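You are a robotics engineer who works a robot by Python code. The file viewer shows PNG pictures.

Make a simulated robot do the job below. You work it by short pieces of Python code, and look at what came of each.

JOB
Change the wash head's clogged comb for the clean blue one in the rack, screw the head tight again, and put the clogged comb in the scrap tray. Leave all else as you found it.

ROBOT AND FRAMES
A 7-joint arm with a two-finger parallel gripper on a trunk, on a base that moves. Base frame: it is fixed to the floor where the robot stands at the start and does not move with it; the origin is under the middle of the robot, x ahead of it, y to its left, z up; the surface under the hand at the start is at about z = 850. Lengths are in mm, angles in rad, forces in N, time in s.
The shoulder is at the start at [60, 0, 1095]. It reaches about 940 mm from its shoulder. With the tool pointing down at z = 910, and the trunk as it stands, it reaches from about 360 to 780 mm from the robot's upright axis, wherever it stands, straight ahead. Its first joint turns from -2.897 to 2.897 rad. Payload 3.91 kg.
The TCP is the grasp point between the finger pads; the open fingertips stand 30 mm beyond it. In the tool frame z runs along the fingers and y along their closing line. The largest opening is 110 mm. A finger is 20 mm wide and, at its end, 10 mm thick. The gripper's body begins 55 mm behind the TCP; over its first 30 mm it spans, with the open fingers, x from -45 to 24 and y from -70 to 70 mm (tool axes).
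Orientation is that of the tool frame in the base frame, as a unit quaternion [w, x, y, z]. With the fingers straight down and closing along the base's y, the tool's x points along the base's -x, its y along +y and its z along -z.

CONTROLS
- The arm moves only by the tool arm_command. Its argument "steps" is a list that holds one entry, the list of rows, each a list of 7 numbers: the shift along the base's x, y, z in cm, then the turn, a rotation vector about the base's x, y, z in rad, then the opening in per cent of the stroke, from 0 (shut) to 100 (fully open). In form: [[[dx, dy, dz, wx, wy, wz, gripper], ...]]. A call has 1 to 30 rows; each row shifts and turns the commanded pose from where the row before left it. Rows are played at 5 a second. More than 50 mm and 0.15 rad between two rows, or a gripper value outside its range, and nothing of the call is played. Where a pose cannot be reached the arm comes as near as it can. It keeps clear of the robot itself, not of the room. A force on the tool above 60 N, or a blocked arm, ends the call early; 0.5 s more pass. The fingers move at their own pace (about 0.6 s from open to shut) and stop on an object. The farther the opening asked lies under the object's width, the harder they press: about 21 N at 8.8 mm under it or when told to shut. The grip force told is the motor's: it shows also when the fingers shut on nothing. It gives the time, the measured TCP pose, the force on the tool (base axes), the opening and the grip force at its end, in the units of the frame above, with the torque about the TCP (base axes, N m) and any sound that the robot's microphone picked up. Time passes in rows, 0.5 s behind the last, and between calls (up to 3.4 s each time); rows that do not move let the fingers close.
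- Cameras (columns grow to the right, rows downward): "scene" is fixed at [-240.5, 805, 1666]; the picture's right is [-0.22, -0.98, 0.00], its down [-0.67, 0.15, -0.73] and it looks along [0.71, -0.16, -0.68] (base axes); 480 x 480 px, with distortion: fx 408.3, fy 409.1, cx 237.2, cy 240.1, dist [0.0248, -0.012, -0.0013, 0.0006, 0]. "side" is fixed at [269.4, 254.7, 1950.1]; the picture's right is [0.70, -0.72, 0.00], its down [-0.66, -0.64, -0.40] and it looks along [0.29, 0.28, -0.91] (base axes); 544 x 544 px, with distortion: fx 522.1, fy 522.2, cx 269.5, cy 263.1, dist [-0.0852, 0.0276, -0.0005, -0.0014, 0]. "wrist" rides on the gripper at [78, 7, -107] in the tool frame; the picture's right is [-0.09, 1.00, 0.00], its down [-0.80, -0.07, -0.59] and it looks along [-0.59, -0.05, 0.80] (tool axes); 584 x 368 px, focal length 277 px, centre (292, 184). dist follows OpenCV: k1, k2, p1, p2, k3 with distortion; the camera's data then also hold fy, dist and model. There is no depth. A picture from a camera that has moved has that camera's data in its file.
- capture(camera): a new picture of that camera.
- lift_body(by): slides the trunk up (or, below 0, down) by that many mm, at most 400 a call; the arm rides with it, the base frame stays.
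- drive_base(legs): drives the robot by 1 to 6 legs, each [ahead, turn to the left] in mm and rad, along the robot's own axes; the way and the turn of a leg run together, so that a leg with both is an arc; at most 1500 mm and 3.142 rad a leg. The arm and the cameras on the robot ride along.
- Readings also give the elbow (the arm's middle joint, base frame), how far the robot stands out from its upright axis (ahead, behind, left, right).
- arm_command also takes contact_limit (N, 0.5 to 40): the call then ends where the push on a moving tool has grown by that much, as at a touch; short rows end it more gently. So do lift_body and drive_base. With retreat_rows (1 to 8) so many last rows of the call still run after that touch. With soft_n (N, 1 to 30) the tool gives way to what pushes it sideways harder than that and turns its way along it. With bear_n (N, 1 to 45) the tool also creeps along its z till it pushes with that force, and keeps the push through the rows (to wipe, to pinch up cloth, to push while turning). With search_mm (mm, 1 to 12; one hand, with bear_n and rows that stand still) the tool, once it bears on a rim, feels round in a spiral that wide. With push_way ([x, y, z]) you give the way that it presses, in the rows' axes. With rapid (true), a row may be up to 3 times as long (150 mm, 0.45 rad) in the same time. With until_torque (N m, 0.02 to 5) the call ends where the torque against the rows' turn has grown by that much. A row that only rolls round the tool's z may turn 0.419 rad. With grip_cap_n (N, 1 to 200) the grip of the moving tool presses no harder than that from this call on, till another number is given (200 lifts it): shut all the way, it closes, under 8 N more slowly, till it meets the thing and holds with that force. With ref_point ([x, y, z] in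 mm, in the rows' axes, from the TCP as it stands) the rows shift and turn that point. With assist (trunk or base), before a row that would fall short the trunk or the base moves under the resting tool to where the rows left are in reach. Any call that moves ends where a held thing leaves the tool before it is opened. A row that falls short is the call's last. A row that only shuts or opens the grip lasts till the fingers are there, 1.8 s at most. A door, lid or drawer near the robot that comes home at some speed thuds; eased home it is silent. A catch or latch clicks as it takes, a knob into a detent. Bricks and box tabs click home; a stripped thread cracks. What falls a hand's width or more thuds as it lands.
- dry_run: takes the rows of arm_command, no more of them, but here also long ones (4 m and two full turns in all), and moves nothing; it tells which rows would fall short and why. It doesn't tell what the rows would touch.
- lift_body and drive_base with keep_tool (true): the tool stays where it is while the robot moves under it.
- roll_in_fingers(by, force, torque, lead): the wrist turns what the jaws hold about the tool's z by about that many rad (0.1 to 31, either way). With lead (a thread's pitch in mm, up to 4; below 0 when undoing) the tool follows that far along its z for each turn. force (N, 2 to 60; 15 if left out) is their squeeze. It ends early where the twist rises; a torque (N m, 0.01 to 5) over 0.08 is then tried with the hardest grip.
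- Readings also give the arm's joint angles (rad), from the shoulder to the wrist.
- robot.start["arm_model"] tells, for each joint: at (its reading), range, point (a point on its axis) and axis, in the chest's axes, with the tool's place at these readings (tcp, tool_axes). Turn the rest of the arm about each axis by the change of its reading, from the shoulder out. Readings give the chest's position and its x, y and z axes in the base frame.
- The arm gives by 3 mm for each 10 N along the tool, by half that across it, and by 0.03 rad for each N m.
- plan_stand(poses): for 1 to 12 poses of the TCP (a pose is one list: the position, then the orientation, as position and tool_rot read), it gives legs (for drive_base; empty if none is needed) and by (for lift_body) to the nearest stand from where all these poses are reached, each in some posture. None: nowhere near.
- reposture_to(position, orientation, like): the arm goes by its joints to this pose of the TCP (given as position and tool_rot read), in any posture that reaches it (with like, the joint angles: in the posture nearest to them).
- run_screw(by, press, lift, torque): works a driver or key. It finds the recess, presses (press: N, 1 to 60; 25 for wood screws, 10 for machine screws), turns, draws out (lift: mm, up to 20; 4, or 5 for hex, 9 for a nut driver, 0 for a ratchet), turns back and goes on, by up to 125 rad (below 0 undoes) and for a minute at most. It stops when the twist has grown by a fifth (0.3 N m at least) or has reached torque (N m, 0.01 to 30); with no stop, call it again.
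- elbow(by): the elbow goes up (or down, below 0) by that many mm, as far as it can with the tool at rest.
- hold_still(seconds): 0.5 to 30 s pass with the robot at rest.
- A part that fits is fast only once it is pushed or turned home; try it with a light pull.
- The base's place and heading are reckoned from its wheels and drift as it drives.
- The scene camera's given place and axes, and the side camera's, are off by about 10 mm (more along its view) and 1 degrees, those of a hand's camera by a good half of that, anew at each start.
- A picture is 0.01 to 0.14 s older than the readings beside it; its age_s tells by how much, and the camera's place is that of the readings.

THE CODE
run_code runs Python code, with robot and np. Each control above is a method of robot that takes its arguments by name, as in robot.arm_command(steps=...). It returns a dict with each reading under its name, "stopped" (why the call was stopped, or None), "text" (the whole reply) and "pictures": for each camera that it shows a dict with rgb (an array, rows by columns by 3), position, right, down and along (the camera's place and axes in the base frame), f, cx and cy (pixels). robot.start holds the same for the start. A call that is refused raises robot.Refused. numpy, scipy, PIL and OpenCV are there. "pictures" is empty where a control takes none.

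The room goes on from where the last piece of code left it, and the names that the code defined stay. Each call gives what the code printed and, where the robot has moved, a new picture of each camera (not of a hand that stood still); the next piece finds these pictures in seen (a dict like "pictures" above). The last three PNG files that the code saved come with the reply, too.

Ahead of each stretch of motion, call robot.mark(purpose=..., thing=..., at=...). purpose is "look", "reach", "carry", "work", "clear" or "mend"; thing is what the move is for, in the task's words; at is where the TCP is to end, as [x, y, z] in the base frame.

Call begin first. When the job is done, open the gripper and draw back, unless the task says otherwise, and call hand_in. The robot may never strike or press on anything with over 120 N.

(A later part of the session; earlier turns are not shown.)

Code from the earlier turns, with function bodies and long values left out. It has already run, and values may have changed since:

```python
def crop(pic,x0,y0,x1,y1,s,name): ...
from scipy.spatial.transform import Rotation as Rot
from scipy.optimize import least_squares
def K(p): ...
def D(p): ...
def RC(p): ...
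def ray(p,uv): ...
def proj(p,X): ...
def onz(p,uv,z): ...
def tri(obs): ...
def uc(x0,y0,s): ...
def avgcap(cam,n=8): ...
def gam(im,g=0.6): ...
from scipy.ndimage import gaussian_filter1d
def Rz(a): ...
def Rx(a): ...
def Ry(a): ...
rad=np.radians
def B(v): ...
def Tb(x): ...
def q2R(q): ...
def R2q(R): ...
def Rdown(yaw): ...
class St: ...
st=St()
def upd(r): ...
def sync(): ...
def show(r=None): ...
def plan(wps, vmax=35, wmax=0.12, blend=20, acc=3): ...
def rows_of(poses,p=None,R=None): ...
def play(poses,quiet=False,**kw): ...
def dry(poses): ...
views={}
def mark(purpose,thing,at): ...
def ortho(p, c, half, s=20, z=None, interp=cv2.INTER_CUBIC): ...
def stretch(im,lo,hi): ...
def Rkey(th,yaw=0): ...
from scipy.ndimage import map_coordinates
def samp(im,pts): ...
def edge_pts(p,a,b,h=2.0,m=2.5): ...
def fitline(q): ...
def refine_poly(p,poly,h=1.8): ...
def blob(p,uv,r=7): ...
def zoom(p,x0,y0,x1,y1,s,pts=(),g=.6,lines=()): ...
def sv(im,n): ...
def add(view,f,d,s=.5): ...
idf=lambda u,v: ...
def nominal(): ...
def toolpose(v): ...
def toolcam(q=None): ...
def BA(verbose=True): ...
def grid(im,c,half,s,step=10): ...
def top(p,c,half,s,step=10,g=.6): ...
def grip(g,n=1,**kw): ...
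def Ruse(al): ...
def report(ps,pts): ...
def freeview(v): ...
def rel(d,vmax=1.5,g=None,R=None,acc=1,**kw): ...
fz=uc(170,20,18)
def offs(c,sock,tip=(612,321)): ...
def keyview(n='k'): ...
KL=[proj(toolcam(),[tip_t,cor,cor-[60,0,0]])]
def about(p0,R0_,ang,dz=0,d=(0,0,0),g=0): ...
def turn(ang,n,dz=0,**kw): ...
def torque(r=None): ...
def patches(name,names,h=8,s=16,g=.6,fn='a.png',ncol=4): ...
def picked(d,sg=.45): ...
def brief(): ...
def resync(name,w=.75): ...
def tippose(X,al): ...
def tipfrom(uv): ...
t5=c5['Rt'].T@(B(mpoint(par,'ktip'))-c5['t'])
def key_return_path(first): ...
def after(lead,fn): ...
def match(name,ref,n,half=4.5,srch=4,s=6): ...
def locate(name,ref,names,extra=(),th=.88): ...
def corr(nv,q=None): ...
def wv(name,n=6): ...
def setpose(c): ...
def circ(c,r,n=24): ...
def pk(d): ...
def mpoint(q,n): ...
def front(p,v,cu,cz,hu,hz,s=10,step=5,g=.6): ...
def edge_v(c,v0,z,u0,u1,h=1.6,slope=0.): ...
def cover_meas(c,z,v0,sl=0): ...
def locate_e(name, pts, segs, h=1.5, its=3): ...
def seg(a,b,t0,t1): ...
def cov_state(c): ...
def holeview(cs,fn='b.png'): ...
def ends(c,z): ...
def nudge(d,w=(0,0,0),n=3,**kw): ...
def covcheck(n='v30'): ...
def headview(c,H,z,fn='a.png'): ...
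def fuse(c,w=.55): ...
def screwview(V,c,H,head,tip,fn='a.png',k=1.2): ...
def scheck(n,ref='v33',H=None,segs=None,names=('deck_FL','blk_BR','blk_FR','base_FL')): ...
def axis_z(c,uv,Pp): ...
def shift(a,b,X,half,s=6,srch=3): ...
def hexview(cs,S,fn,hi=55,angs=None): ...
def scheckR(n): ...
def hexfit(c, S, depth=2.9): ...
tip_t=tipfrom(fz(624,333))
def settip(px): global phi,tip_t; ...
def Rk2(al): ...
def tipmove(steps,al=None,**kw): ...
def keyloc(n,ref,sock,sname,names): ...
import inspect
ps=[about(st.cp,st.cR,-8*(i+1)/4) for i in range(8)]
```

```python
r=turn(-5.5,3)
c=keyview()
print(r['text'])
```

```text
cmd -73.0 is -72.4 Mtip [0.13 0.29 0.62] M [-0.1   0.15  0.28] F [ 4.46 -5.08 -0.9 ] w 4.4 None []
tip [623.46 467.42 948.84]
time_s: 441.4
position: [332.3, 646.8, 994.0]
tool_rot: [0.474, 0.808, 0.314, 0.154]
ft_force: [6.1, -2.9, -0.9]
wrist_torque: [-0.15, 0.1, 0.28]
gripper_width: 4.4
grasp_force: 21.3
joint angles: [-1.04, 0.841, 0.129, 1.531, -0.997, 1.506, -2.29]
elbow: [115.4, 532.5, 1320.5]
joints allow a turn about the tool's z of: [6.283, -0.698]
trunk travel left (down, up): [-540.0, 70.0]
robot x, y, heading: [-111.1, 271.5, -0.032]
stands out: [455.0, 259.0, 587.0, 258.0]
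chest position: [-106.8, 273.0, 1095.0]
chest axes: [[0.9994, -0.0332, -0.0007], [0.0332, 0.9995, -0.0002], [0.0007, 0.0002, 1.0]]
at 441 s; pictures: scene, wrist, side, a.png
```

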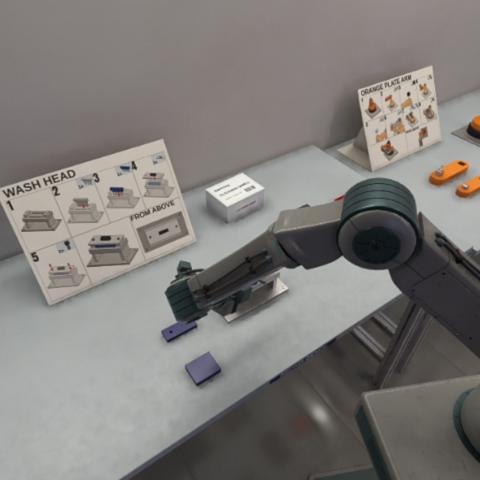

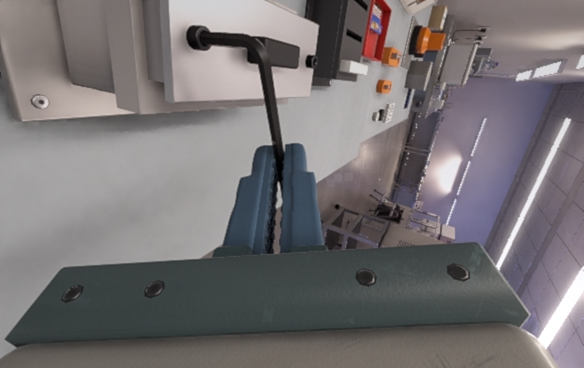

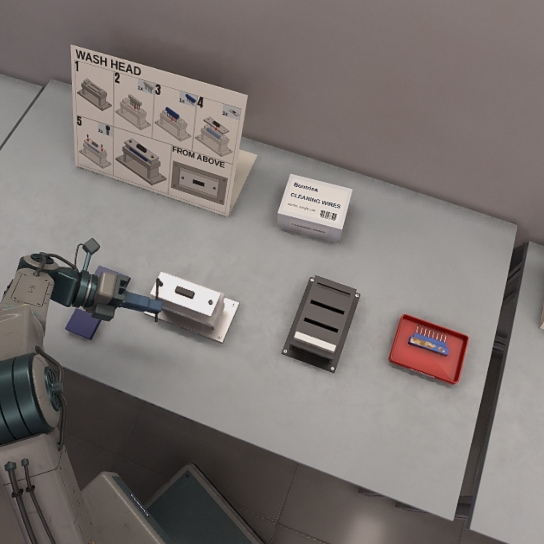

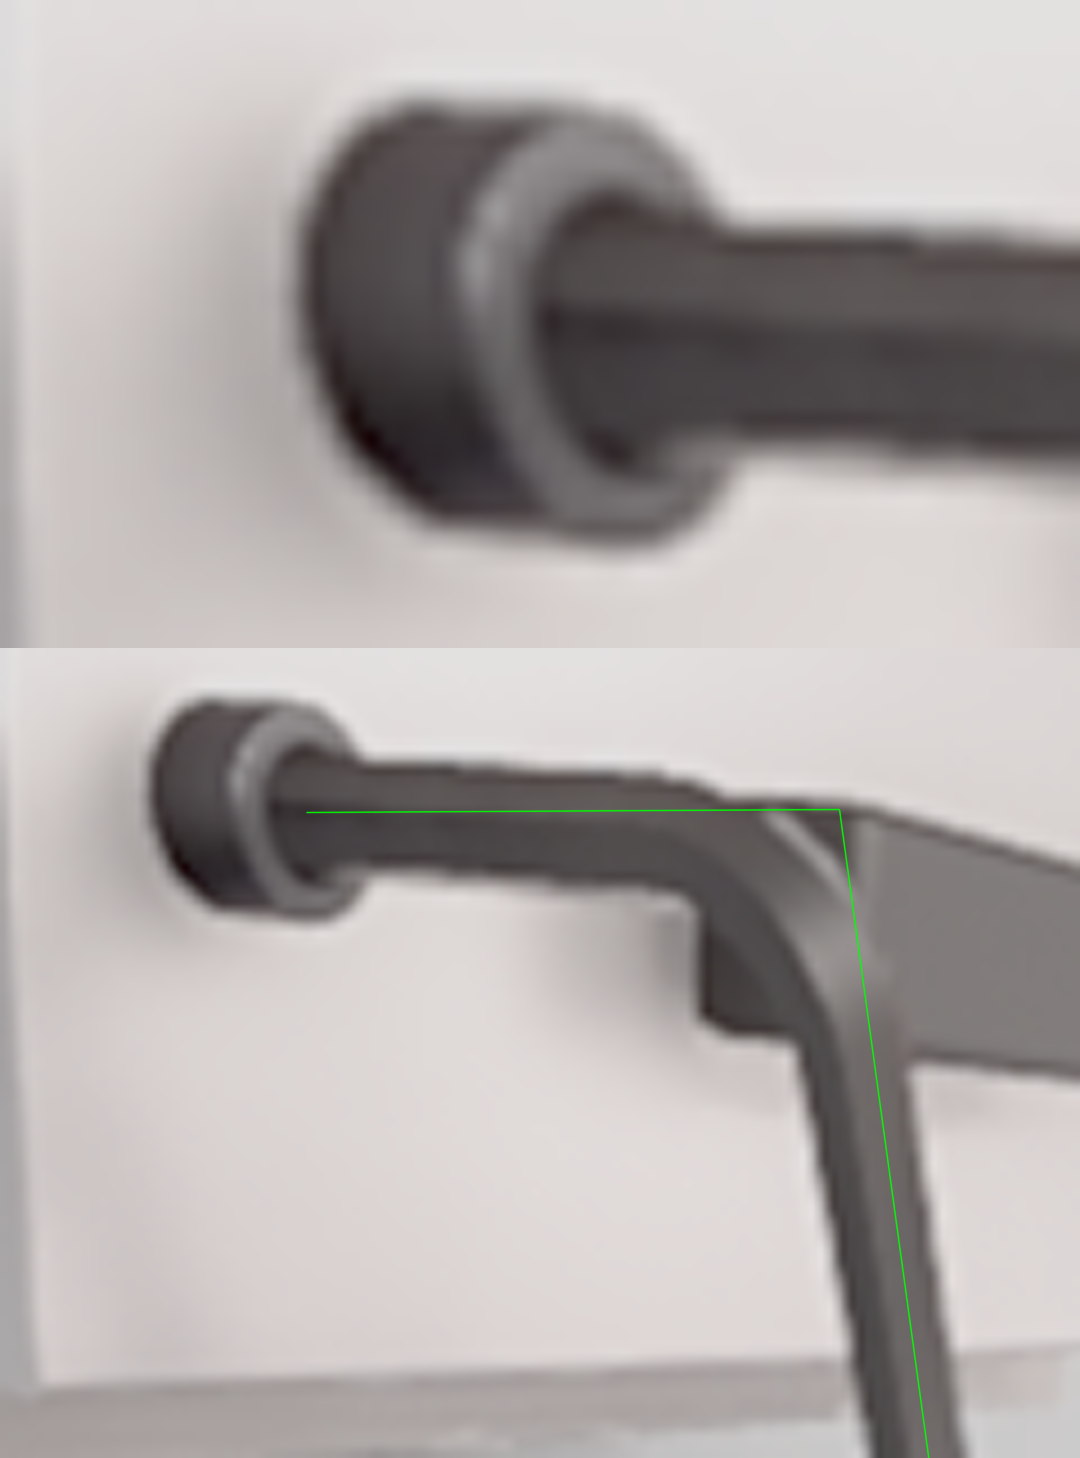

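```python
mark('clear','hex key out of the left screw',st.cp+[0,0,12])
p0,R0_=st.cp.copy(),st.cR.copy()
ps=[about(p0,R0_,1.5,0,(0.4,-0.4,0)),about(p0,R0_,3,0,(0.6,-0.7,0))]
r=play(ps); print(Tb(torque()),Tb(r['ft_force']))
F=Tb(r['ft_force'])
if np.linalg.norm(F[:2])<3 and abs(torque()[2])<.2:
    r=rel([0,0,10],vmax=2.5,contact_limit=4)
c=keyview()
```

```text
t 442.1 vuz [561.39 461.91 993.2 ] ypr [-159.73   -2.75   59.6 ] F [ 4.53 -0.86 -3.6 ] M [-0.02  0.01  0.01] w 4.2 gf 21.1 stop None
   | joints allow a turn about the tool's z of: [6.283, -0.698]
   err [ 2.1  -0.75  0.7 ] [0.3  0.23 0.27] q [-1.038, 0.822, 0.131, 1.573, -1.026, 1.468, -2.288]
[ 0.05 -0.01  0.1 ] [ 4.53 -0.86 -3.6 ]
tip [622.26 468.09 948.85]
at 442 s; pictures: scene, wrist, side, a.png
```

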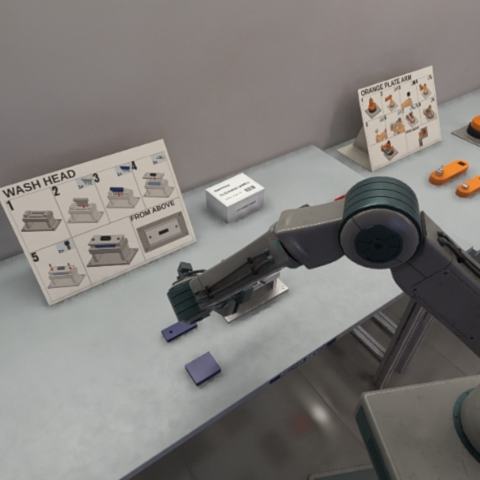

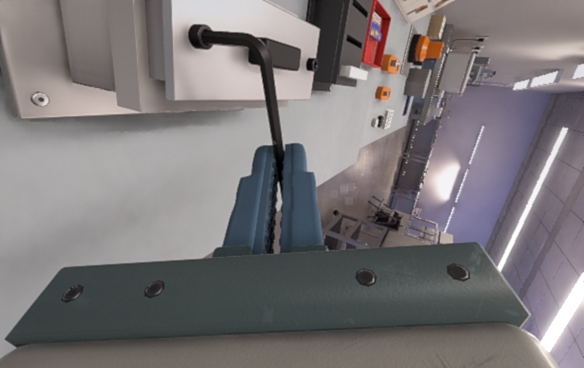

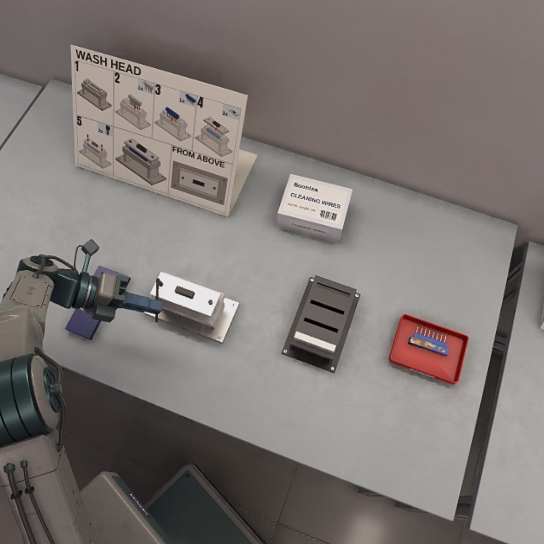

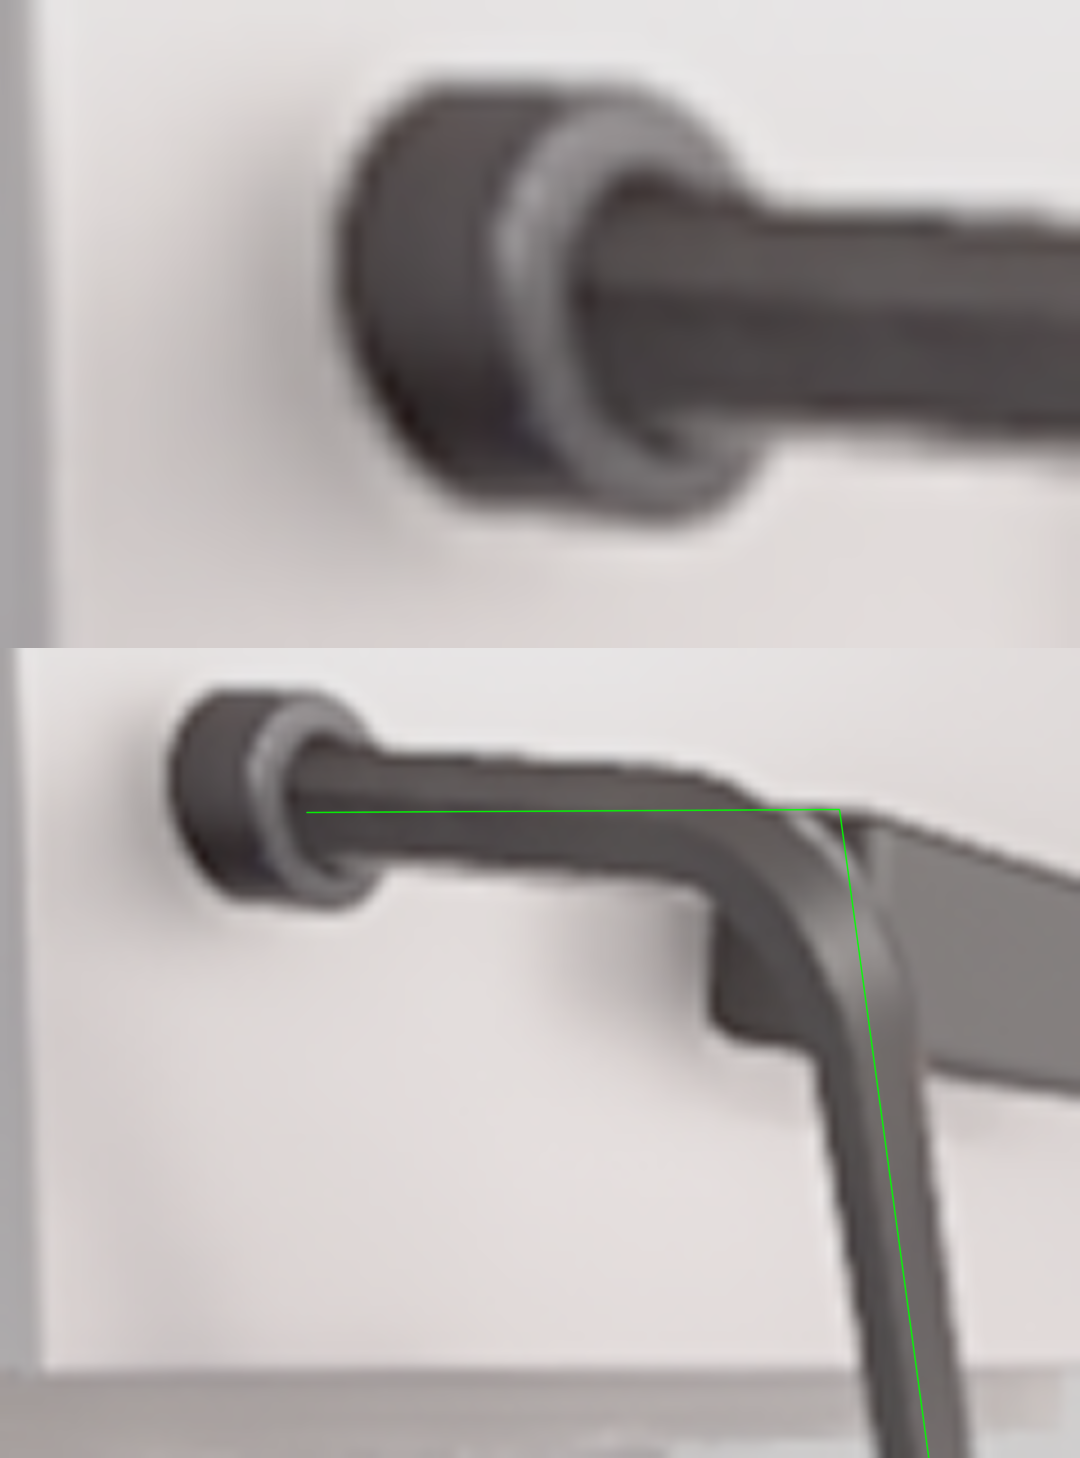

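```python
p0,R0_=st.cp.copy(),st.cR.copy()
ps=[about(p0,R0_,.5,0,(1.2,-0.3,0)),about(p0,R0_,.7,1,(1.6,-0.4,0)),about(p0,R0_,.7,3,(1.6,-0.4,0)),about(p0,R0_,.7,6,(1.5,-0.4,0)),about(p0,R0_,.7,10,(1.3,-0.4,0)),about(p0,R0_,.7,14,(1.3,-0.4,0))]
r=play(ps,contact_limit=6)
c=keyview()
```

```text
t 443.6 vuz [ 560.48  461.33 1008.4 ] ypr [-159.44   -2.41   60.07] F [-0.37  0.16 -0.2 ] M [-0.   -0.01 -0.03] w 4.2 gf 21.1 stop None
   | joints allow a turn about the tool's z of: [6.283, -0.698]
   err [-0.19 -0.17  1.9 ] [-0.02 -0.25 -0.12] q [-1.04, 0.798, 0.131, 1.576, -1.033, 1.48, -2.306]
tip [622.25 468.56 964.46]
at 444 s; pictures: scene, wrist, side, a.png
```

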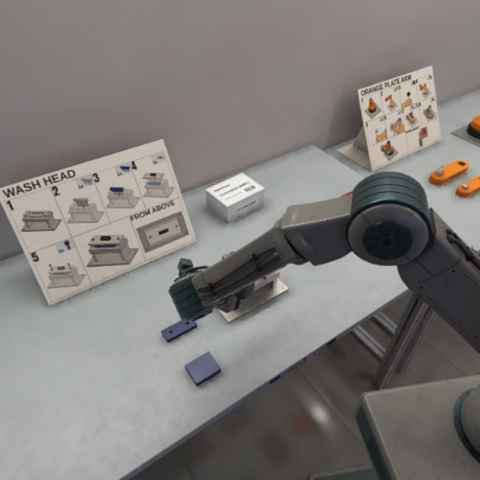

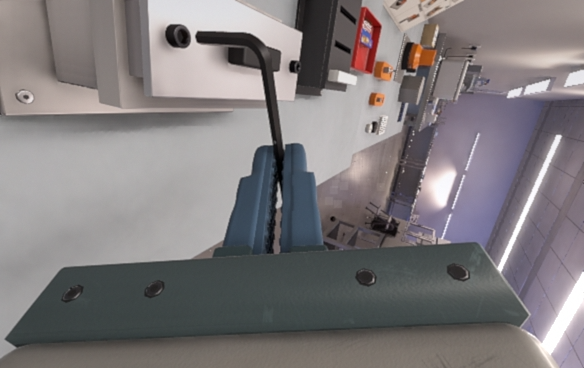

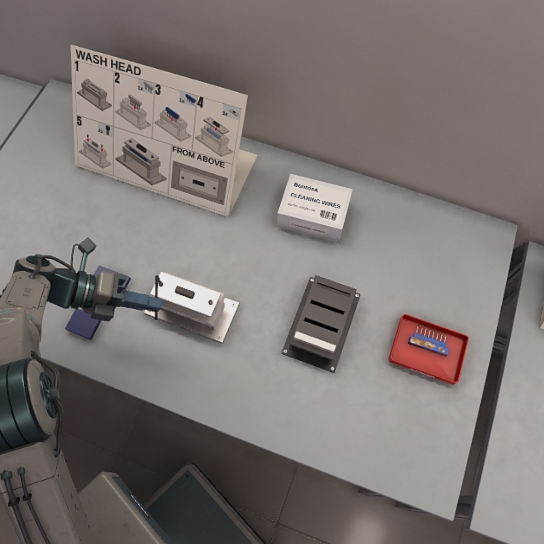

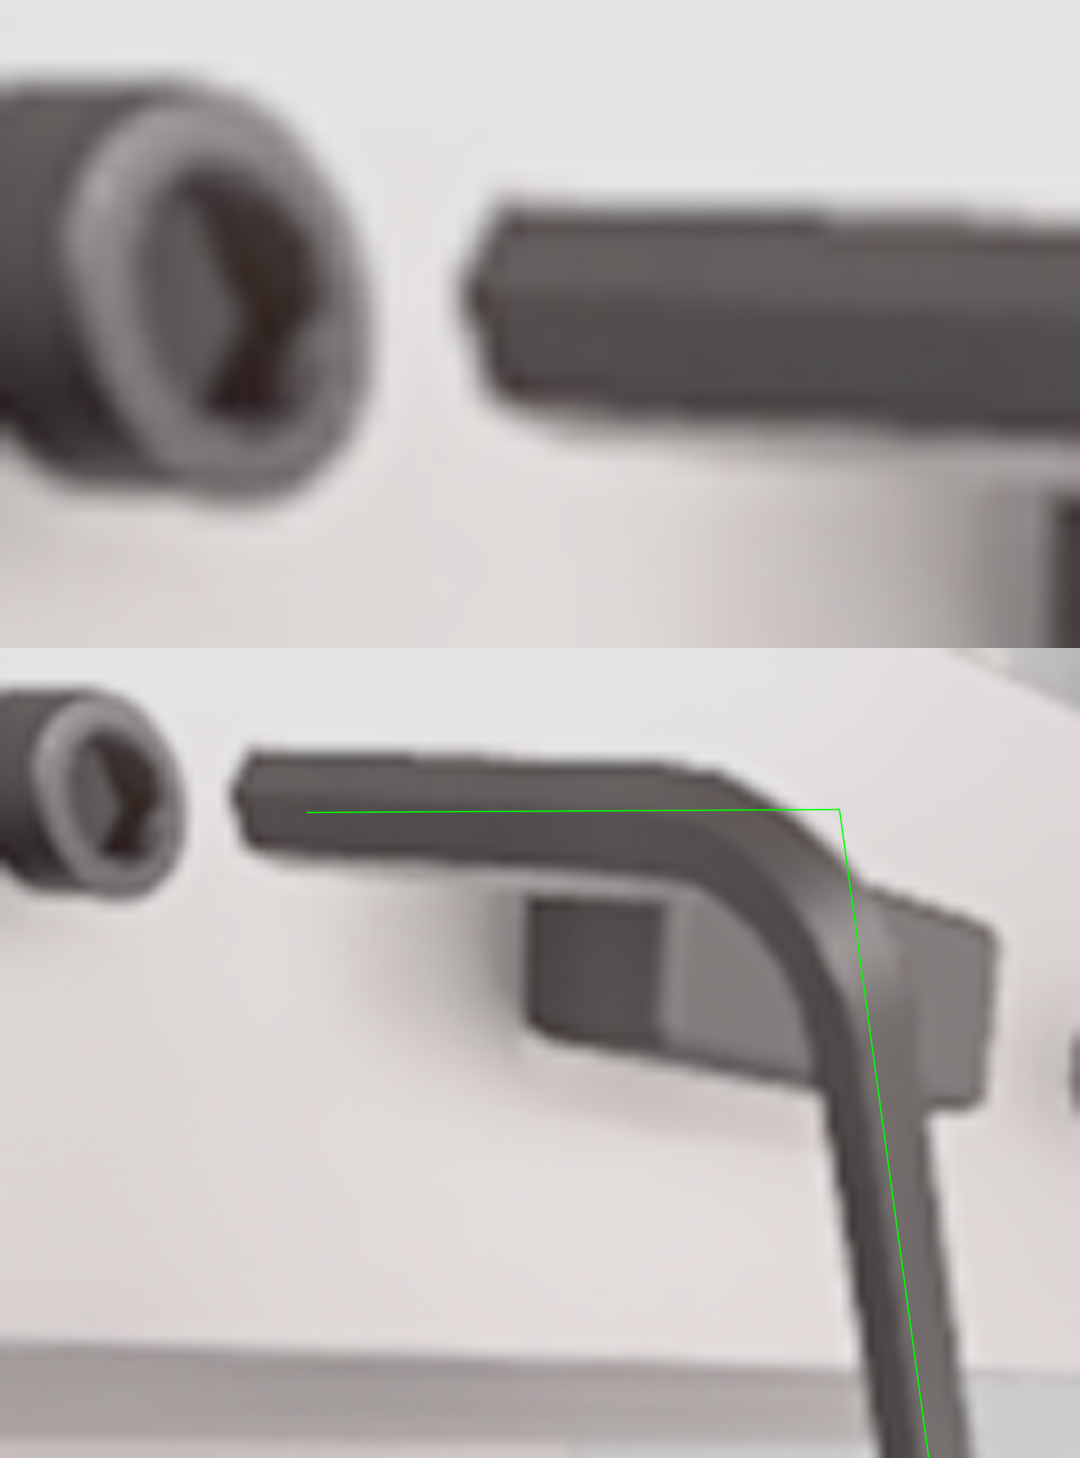

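```python
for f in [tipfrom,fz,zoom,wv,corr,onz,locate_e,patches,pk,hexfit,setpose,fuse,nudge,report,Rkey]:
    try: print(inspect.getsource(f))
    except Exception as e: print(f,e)
print(KL)
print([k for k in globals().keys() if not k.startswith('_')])
V=wv('k',10)
sv(zoom(V,185,20,305,190,8,g=.5),'a.png')
```

```text
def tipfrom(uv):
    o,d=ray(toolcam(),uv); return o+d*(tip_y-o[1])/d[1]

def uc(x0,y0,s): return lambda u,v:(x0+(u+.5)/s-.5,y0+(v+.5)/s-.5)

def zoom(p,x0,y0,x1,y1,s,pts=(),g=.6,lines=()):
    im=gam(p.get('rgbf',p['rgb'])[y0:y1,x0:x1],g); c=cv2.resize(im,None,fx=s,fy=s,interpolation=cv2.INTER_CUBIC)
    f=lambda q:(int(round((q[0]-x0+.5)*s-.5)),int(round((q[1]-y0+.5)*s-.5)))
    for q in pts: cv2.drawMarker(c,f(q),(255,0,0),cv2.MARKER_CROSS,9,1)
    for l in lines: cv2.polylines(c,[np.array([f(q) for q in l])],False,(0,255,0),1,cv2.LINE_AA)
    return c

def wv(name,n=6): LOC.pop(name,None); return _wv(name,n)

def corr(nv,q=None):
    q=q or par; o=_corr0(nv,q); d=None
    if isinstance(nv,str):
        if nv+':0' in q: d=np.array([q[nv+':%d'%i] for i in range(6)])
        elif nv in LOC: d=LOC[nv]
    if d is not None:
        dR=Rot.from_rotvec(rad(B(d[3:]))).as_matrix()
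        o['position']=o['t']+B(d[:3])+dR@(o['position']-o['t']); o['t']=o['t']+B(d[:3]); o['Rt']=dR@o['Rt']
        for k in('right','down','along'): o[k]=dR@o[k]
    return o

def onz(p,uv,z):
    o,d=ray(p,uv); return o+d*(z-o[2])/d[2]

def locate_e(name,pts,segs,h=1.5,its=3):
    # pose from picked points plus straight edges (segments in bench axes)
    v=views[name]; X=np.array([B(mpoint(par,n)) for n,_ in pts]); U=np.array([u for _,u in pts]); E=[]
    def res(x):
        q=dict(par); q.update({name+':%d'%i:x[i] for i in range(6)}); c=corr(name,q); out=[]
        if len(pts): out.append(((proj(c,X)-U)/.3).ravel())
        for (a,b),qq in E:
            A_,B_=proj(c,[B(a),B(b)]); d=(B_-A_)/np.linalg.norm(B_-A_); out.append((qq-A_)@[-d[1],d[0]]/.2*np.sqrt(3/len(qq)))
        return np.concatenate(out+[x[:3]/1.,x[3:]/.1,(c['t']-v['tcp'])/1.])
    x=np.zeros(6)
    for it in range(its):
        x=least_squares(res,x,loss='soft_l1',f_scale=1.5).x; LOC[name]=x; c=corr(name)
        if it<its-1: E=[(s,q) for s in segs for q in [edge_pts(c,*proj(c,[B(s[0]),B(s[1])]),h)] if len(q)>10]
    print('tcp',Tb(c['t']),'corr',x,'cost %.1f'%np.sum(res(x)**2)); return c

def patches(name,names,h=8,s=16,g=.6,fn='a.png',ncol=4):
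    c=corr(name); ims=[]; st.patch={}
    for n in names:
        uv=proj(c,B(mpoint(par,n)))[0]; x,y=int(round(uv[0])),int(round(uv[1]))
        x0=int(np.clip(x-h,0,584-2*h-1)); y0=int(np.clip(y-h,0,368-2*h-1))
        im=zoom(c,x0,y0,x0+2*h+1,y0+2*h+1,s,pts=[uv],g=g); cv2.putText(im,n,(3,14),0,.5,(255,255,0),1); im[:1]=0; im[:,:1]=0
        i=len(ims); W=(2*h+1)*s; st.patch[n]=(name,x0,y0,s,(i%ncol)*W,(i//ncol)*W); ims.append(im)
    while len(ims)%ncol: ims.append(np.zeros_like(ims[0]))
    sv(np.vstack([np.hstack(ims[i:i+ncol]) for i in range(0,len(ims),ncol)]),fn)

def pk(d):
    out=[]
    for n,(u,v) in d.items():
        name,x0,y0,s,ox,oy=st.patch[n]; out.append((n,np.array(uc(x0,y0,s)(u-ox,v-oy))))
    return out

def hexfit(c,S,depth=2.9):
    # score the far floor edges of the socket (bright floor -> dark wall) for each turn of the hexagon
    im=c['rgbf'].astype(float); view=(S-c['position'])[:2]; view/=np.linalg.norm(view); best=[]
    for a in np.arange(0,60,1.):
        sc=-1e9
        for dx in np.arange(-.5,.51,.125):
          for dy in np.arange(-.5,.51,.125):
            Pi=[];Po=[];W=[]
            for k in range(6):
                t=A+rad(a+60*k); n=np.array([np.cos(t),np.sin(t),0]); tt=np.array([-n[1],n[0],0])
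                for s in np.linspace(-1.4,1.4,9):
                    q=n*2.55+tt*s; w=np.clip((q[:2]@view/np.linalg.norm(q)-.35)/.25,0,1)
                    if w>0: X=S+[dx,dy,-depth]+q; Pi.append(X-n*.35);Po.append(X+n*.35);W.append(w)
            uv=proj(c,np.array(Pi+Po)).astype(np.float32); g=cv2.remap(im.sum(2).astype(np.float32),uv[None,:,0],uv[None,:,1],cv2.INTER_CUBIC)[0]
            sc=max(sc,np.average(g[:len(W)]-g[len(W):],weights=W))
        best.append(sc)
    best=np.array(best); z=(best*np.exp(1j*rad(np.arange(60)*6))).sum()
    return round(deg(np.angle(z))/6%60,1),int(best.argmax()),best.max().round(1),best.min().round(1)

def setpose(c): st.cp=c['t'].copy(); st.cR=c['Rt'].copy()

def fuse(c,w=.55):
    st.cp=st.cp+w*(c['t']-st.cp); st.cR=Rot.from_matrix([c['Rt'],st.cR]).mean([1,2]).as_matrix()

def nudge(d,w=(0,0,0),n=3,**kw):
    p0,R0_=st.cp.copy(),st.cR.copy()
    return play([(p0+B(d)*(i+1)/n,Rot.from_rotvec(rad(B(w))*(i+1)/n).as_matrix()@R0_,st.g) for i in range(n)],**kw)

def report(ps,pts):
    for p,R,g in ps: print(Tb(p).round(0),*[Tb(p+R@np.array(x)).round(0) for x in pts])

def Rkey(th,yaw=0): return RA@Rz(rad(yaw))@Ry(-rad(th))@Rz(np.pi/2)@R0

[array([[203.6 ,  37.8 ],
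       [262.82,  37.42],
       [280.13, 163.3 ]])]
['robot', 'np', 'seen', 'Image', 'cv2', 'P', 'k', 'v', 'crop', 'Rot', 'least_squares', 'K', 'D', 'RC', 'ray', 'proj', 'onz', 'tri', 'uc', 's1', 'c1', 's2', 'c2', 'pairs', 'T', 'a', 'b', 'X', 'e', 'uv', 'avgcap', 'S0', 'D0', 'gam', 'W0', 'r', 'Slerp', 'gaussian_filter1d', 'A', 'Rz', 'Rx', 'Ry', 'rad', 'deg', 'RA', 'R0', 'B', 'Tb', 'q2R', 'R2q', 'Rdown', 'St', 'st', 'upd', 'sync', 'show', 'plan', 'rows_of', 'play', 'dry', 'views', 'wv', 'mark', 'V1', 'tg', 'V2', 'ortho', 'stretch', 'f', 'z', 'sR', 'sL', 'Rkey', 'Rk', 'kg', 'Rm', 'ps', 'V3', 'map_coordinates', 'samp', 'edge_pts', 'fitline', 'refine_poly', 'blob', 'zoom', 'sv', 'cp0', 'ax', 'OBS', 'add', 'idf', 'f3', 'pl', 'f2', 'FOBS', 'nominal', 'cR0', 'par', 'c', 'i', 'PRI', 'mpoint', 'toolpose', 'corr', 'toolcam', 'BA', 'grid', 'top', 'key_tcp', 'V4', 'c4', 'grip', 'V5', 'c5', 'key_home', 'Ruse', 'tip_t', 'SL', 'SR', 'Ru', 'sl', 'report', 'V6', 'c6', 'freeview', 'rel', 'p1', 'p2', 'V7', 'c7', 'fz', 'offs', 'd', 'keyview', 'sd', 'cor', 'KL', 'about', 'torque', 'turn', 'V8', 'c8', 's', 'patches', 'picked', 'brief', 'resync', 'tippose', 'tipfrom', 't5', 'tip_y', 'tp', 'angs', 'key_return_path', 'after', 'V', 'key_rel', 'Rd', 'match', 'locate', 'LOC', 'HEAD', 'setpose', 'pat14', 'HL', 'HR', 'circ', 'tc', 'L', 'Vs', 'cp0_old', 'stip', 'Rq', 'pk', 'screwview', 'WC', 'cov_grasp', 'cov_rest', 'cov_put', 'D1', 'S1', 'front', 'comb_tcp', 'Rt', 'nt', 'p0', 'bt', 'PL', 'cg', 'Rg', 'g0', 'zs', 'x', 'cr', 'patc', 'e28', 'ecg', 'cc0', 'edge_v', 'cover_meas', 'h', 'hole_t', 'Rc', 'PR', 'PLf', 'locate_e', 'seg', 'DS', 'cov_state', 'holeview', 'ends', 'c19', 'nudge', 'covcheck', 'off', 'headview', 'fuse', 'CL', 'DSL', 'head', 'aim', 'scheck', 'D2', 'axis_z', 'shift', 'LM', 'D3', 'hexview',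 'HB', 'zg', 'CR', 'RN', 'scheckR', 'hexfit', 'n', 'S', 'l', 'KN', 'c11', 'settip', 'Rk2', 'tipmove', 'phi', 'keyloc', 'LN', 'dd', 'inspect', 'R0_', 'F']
at 444 s; pictures: a.png
```

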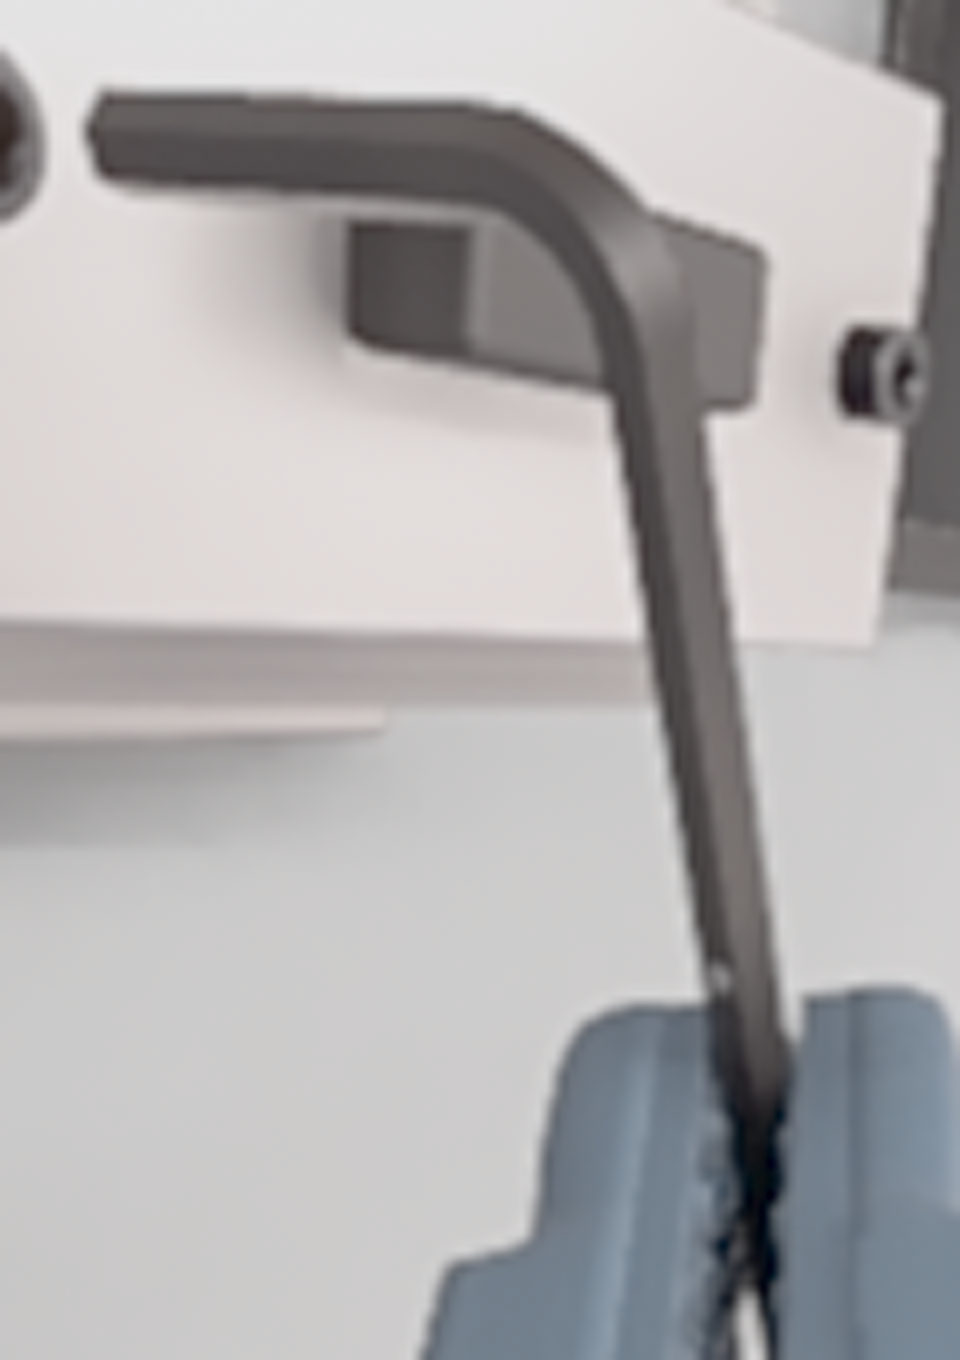

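```python
tc=toolcam()
print(tipfrom(fz(624,333)),tipfrom(fz(537,308)),tip_t,t5)
print(list(views.keys()))
def keylines(name):
    V=views[name]; g=V['rgbf'].astype(np.float32).mean(2) if 'rgbf' in V else V['rgb'].astype(np.float32).mean(2)
    out=[]
    for x in range(208,240,2):
        col=g[24:54,x]; d=np.diff(col)
        i=np.argmin(d[:16]); w=np.clip(-d[i-1:i+2],0,None); a=24+.5+(np.arange(i-1,i+2)*w).sum()/w.sum()
        j=14+np.argmax(d[14:24]); w=np.clip(d[j-1:j+2],0,None); b=24+.5+(np.arange(j-1,j+2)*w).sum()/w.sum()
        out.append((x,a,b))
    o=np.array(out); return np.polyfit(o[:,0]-224,o[:,1],1),np.polyfit(o[:,0]-224,o[:,2],1)
np.set_printoptions(precision=3)
for n in ['v7','v8','v9','v45','k']:
    if n in views: print(n,keylines(n))
np.set_printoptions(precision=2)
tp_=tipfrom(fz(537,308))
for ph in [0,2,4,6,8,10]:
    for t_ in [tipfrom(fz(624,333)),tp_]:
        ax_=Ry(rad(ph))@np.array([0,.866,-.5]); a,b=proj(tc,np.array([t_,t_+20*ax_])); print(ph,round((b[1]-a[1])/(b[0]-a[0]),4),end='   ')
    print()
```

```text
[ 62.81 -28.7   38.44] [ 64.34 -28.7   31.86] [ 63.28 -28.7   33.93] [ 63.21 -28.74  38.04]
['v1', 'v2', 'v3', 'side', 'scene', 'v4', 'v5', 'v6', 'v7', 'k', 'k1', 'v8', 'v9', 'v10', 'v11', 'v12', 'v13', 'v14', 'v15', 'v16', 'v17', 'v18', 'v19', 'covgrip', 'covrest', 'v20', 'combgrip', 'v21', 'v22', 'v23', 'v24', 'bluegrip', 'v25', 'v26', 'v27', 'v28', 'v29', 'v30', 'v31', 'v32', 'v33', 'v34', 'v35', 'v36', 'v37', 'v38', 'v18r', 'v39', 'v40', 'v41', 'v42', 'v43', 'v44', 'v45', 'kin']
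v7 (array([ 0.078, 29.441]), array([-0.063, 44.515]))
v8 (array([ 0.   , 30.626]), array([ 0.042, 44.737]))
v9 (array([ 0.001, 30.416]), array([ 0.038, 44.627]))
v45 (array([-0.   , 30.931]), array([ 0.032, 45.058]))
k (array([ 0.041, 31.418]), array([ 0.045, 44.077]))
0 -0.0052   0 -0.0084   
2 0.0216   2 0.0187   
4 0.0478   4 0.0453   
6 0.0734   6 0.0713   
8 0.0985   8 0.0967   
10 0.1229   10 0.1214
at 444 s; pictures: none, as the robot has not moved
```

```python
sv(np.hstack([zoom(views[n],185,20,305,190,4,g=.5,lines=KL) for n in ['v9','v45','kin','k']]),'a.png')
sv(np.vstack([zoom(views[n],185,22,285,56,10,g=.5,lines=KL) for n in ['v9','v45','kin','k']]),'b.png')
```

```text
at 444 s; pictures: a.png, b.png
```

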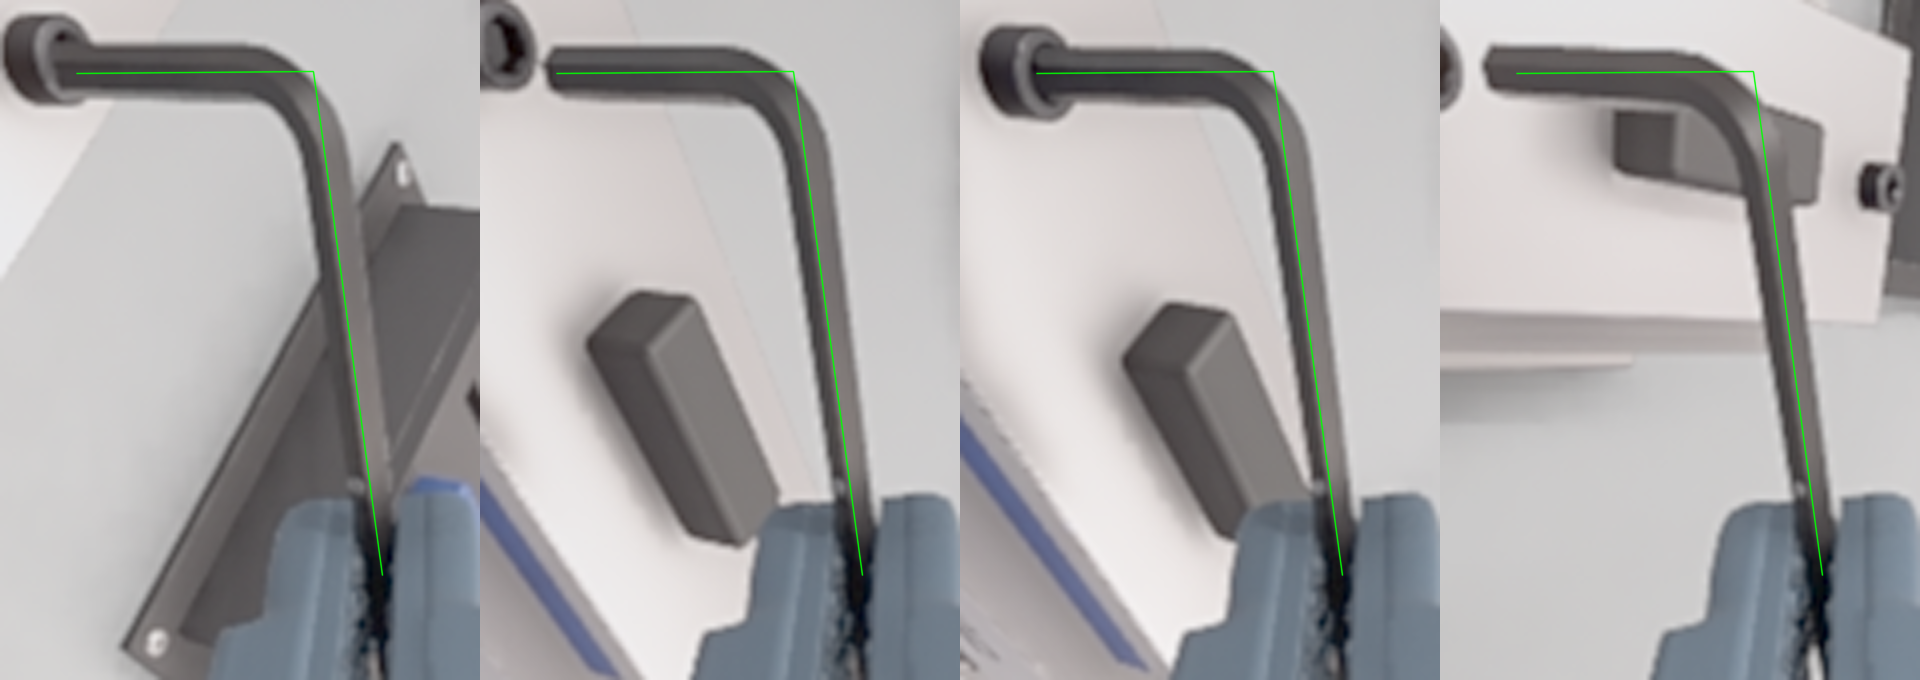

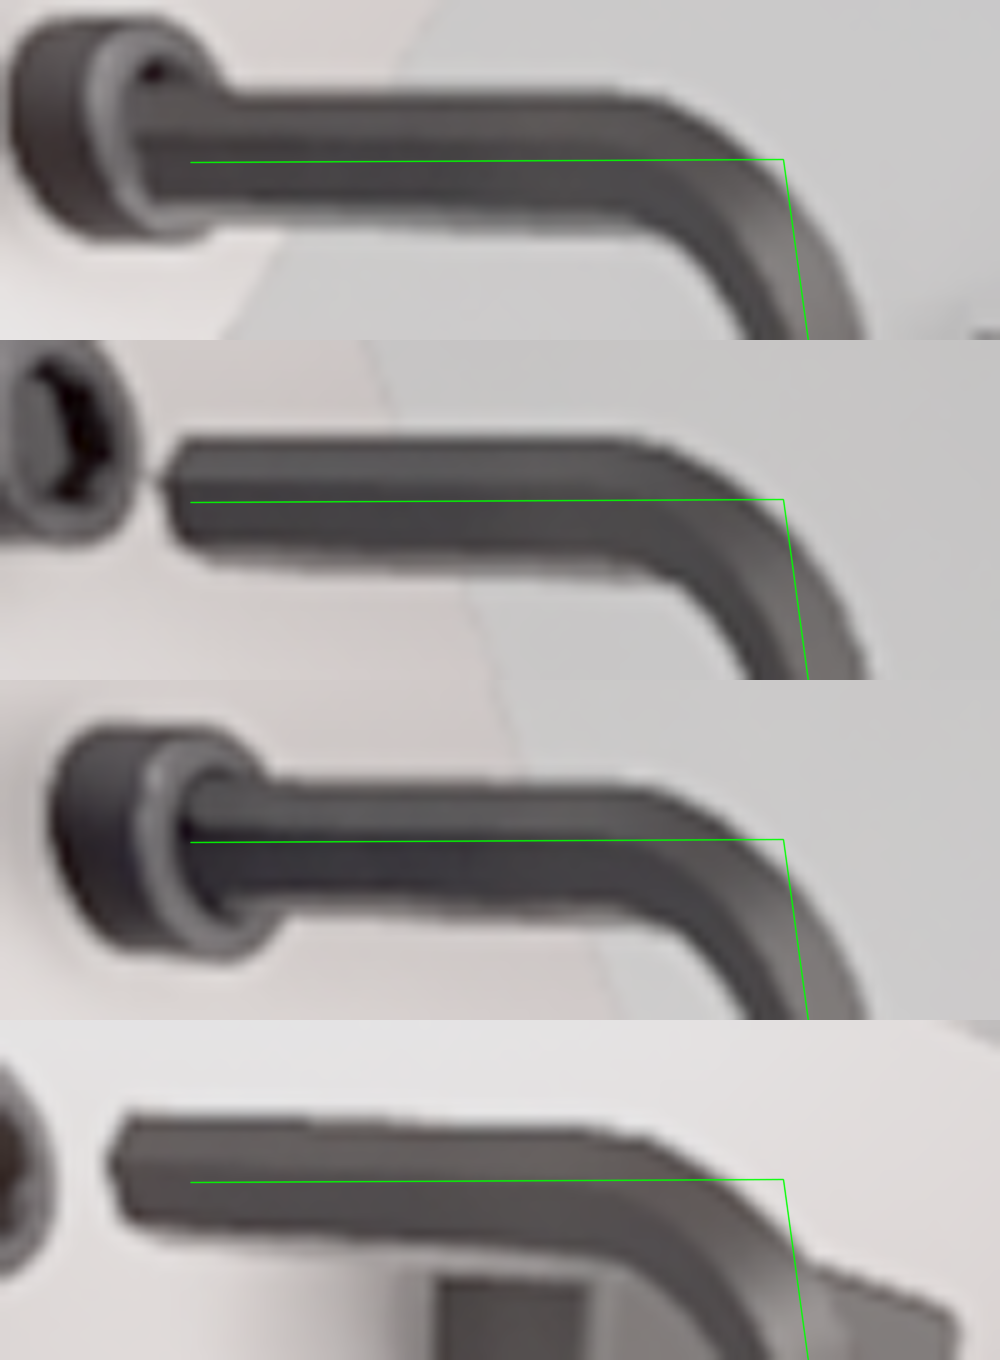

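```python
def keymodel(x,sh):
    # x: tx,ty,tz,rx,ry,rz(deg); sh: Lx,Ls,Rb,r
    Lx,Ls,Rb,r=sh; e1=np.array([1.,0,0]); e2=np.array([0,-.866,.5]); e3=np.cross(e1,e2)
    C=[];N=[]
    for s in np.linspace(20,Lx-Rb,10): C.append(e1*s);N.append(-e2)
    for a in np.linspace(0,np.pi/2,8)[1:-1]: C.append(e1*(Lx-Rb+Rb*np.sin(a))+e2*Rb*(1-np.cos(a)));N.append(-e2*np.cos(a)+e1*np.sin(a))
    for s in np.linspace(Rb,Ls,10): C.append(e1*Lx+e2*s);N.append(e1)
    C=np.array(C);N=np.array(N); an=rad(np.arange(6)*60)
    Vx=C[:,None]+r*(np.cos(an)[None,:,None]*N[:,None]+np.sin(an)[None,:,None]*e3)
    Q=Rot.from_rotvec(rad(np.array(x[3:]))).as_matrix(); o=np.array([0,0,21.8])+x[:3]
    return C@Q.T+o,Vx@Q.T+o,Q
def keysil(x,sh):
    C,Vx,Q=keymodel(x,sh); c=proj(tc,C); v=proj(tc,Vx.reshape(-1,3)).reshape(-1,6,2)
    t=np.gradient(c,axis=0); t/=np.linalg.norm(t,axis=1)[:,None]; n=np.c_[-t[:,1],t[:,0]]; P_=[];N_=[]
    for i in range(len(c)-2):
        d=(v[i]-c[i])@n[i]; P_+= [v[i,d.argmax()],v[i,d.argmin()]]; N_+=[n[i],-n[i]]
    k=((v[-1]-c[-1])@t[-1]).argmax()
    for j in(-1,1):
        a,b=v[-1,k],v[-1,(k+j)%6]; nn=np.array([-(b-a)[1],(b-a)[0]]); nn/=np.linalg.norm(nn); nn*=np.sign(nn@t[-1])
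        for w in(.35,.5,.65): P_.append(a+(b-a)*w);N_.append(nn)
    return np.array(P_),np.array(N_)
def keyfit(name,x0,sh0,free_shape=False):
    g=views[name]['rgbf'].astype(np.float32).mean(2); x=np.r_[x0,sh0].astype(float)
    for it in range(4):
        P_,N_=keysil(x[:6],x[6:]); s=np.arange(-3,3.01,.1); E=[];W=[]
        for p,n in zip(P_,N_):
            q=p+s[:,None]*n; pr=map_coordinates(g,[q[:,1],q[:,0]],order=3); d=np.gradient(gaussian_filter1d(pr,3)); i=d.argmax(); E.append(q[i]);W.append(d[i]*10>18)
        E=np.array(E);W=np.array(W)
        def res(y):
            Pm,_=keysil(y[:6],y[6:]); return np.r_[((Pm-E)*N_).sum(1)[W]/.25,y[:6]/([.01]*6 if free_shape else [1,.2,1,1,10,.7]),(y[6:]-sh0)/(2 if free_shape else .001)]
        o=least_squares(res,x,loss='soft_l1'); x=o.x
    C,_,Q=keymodel(x[:6],x[6:]); print(name,x,'tip',C[-1],'cost %.1f'%o.cost,W.sum()); return x,E[W]
tc=toolcam()
print([n for n in views if 'rgbf' in views[n]])
x6,E6=keyfit('v6',np.zeros(6),np.array([63,33.1,9,2.89]),True); ksh=x6[6:]
x45,E45=keyfit('v45',np.zeros(6),ksh)
xk,Ek=keyfit('k',np.array([0,0,0,0,5.5,0]),ksh)
sv(np.hstack([zoom(views[n],185,20,305,150,5,g=.5,pts=keysil(x[:6],x[6:])[0]) for n,x in [('v6',x6),('v45',x45),('k',xk)]]),'a.png')
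```

```text
['v1', 'v2', 'v3', 'side', 'scene', 'v4', 'v5', 'v6', 'v7', 'k', 'k1', 'v8', 'v9', 'v10', 'v11', 'v12', 'v13', 'v14', 'v15', 'v16', 'v17', 'v18', 'v19', 'covgrip', 'covrest', 'v20', 'combgrip', 'v21', 'v22', 'v23', 'v24', 'bluegrip', 'v25', 'v26', 'v27', 'v28', 'v29', 'v30', 'v31', 'v32', 'v33', 'v34', 'v35', 'v36', 'v37', 'v38', 'v18r', 'v39', 'v40', 'v41', 'v42', 'v43', 'v44', 'v45', 'kin']
v6 [-0.    0.04  0.    0.   -0.    0.01 63.05 33.12  7.76  2.75] tip [ 63.06 -28.63  38.36] cost 16.5 54
v45 [-0.53  0.01  0.49 -0.8   1.49  0.18 63.05 33.12  7.76  2.75] tip [ 63.03 -28.25  37.6 ] cost 12.3 54
k [-0.29 -0.07  3.86  1.29  6.62 -0.34 63.05 33.12  7.76  2.75] tip [ 64.04 -29.42  34.2 ] cost 40.5 50
at 444 s; pictures: a.png
```

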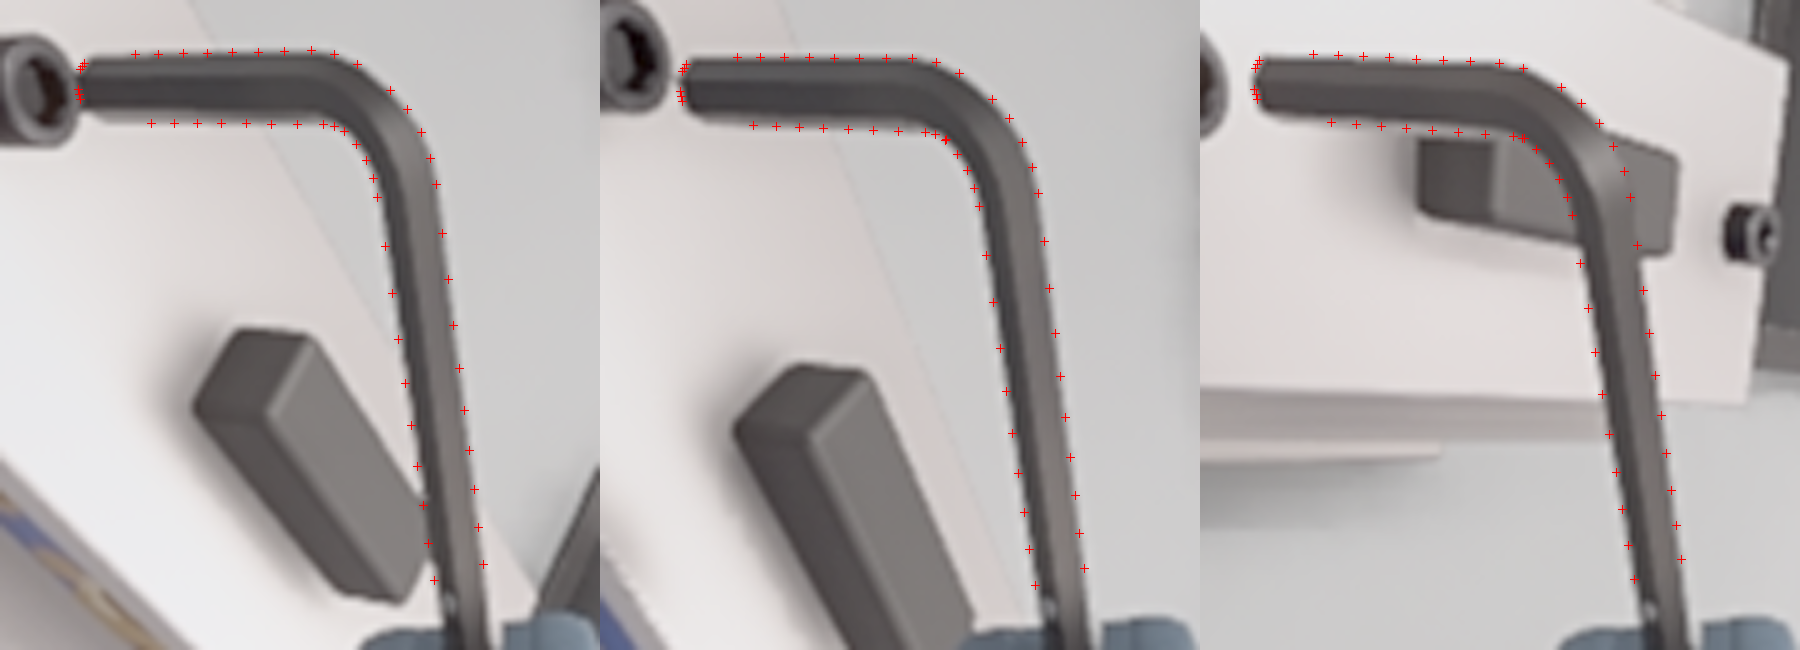

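```python
ims=[]
for n in ['v6','v9','v45','kin','k']:
    ims.append(zoom(views[n],268,135,294,200,14,g=.45))
sv(np.hstack(ims),'a.png')
for n in ['v6','v9','v45','kin','k']:
    g=views[n]['rgbf'].astype(float); print(n,np.array([g[y,277:281,0].max() for y in range(172,192)]).round(0))
for xx in(-15,-19,-23):
  for zz in (21.8,24,26,28): print(xx,zz,proj(tc,np.array([[xx,0,zz-2.9]])))
D4=avgcap('side',12)
sv(zoom(D4,105,270,185,335,14,g=.6),'b.png')
```

```text
v6 [ 3.  4.  5.  3.  6.  5.  5. 10. 19. 20. 15. 21. 28. 26. 19. 14. 16. 19. 21. 26.]
v9 [ 2.  2.  4.  7.  5.  5.  4.  9. 25. 29. 27. 41. 53. 65. 72. 70. 68. 65. 57. 56.]
v45 [ 2. 12. 21. 19. 16. 12.  9.  3.  4. 18. 20. 29. 37. 47. 50. 44. 40. 39. 39. 42.]
kin [ 5. 13. 17. 17. 20. 17. 10.  6.  5. 18. 26. 37. 49. 57. 56. 45. 29. 25. 26. 30.]
k [  4.  11.  12.  18.  20.  12.   6.  14.  17.  43.  89. 122. 148. 154. 154. 149. 153. 170. 172. 175.]
-15 21.8 [[283.69 192.85]]
-15 24 [[283.78 190.46]]
-15 26 [[283.87 188.33]]
-15 28 [[283.95 186.24]]
-19 21.8 [[284.45 198.34]]
-19 24 [[284.53 195.92]]
-19 26 [[284.61 193.77]]
-19 28 [[284.68 191.66]]
-23 21.8 [[285.18 203.67]]
-23 24 [[285.26 201.23]]
-23 26 [[285.32 199.06]]
-23 28 [[285.39 196.93]]
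at 444 s; pictures: a.png, b.png
```

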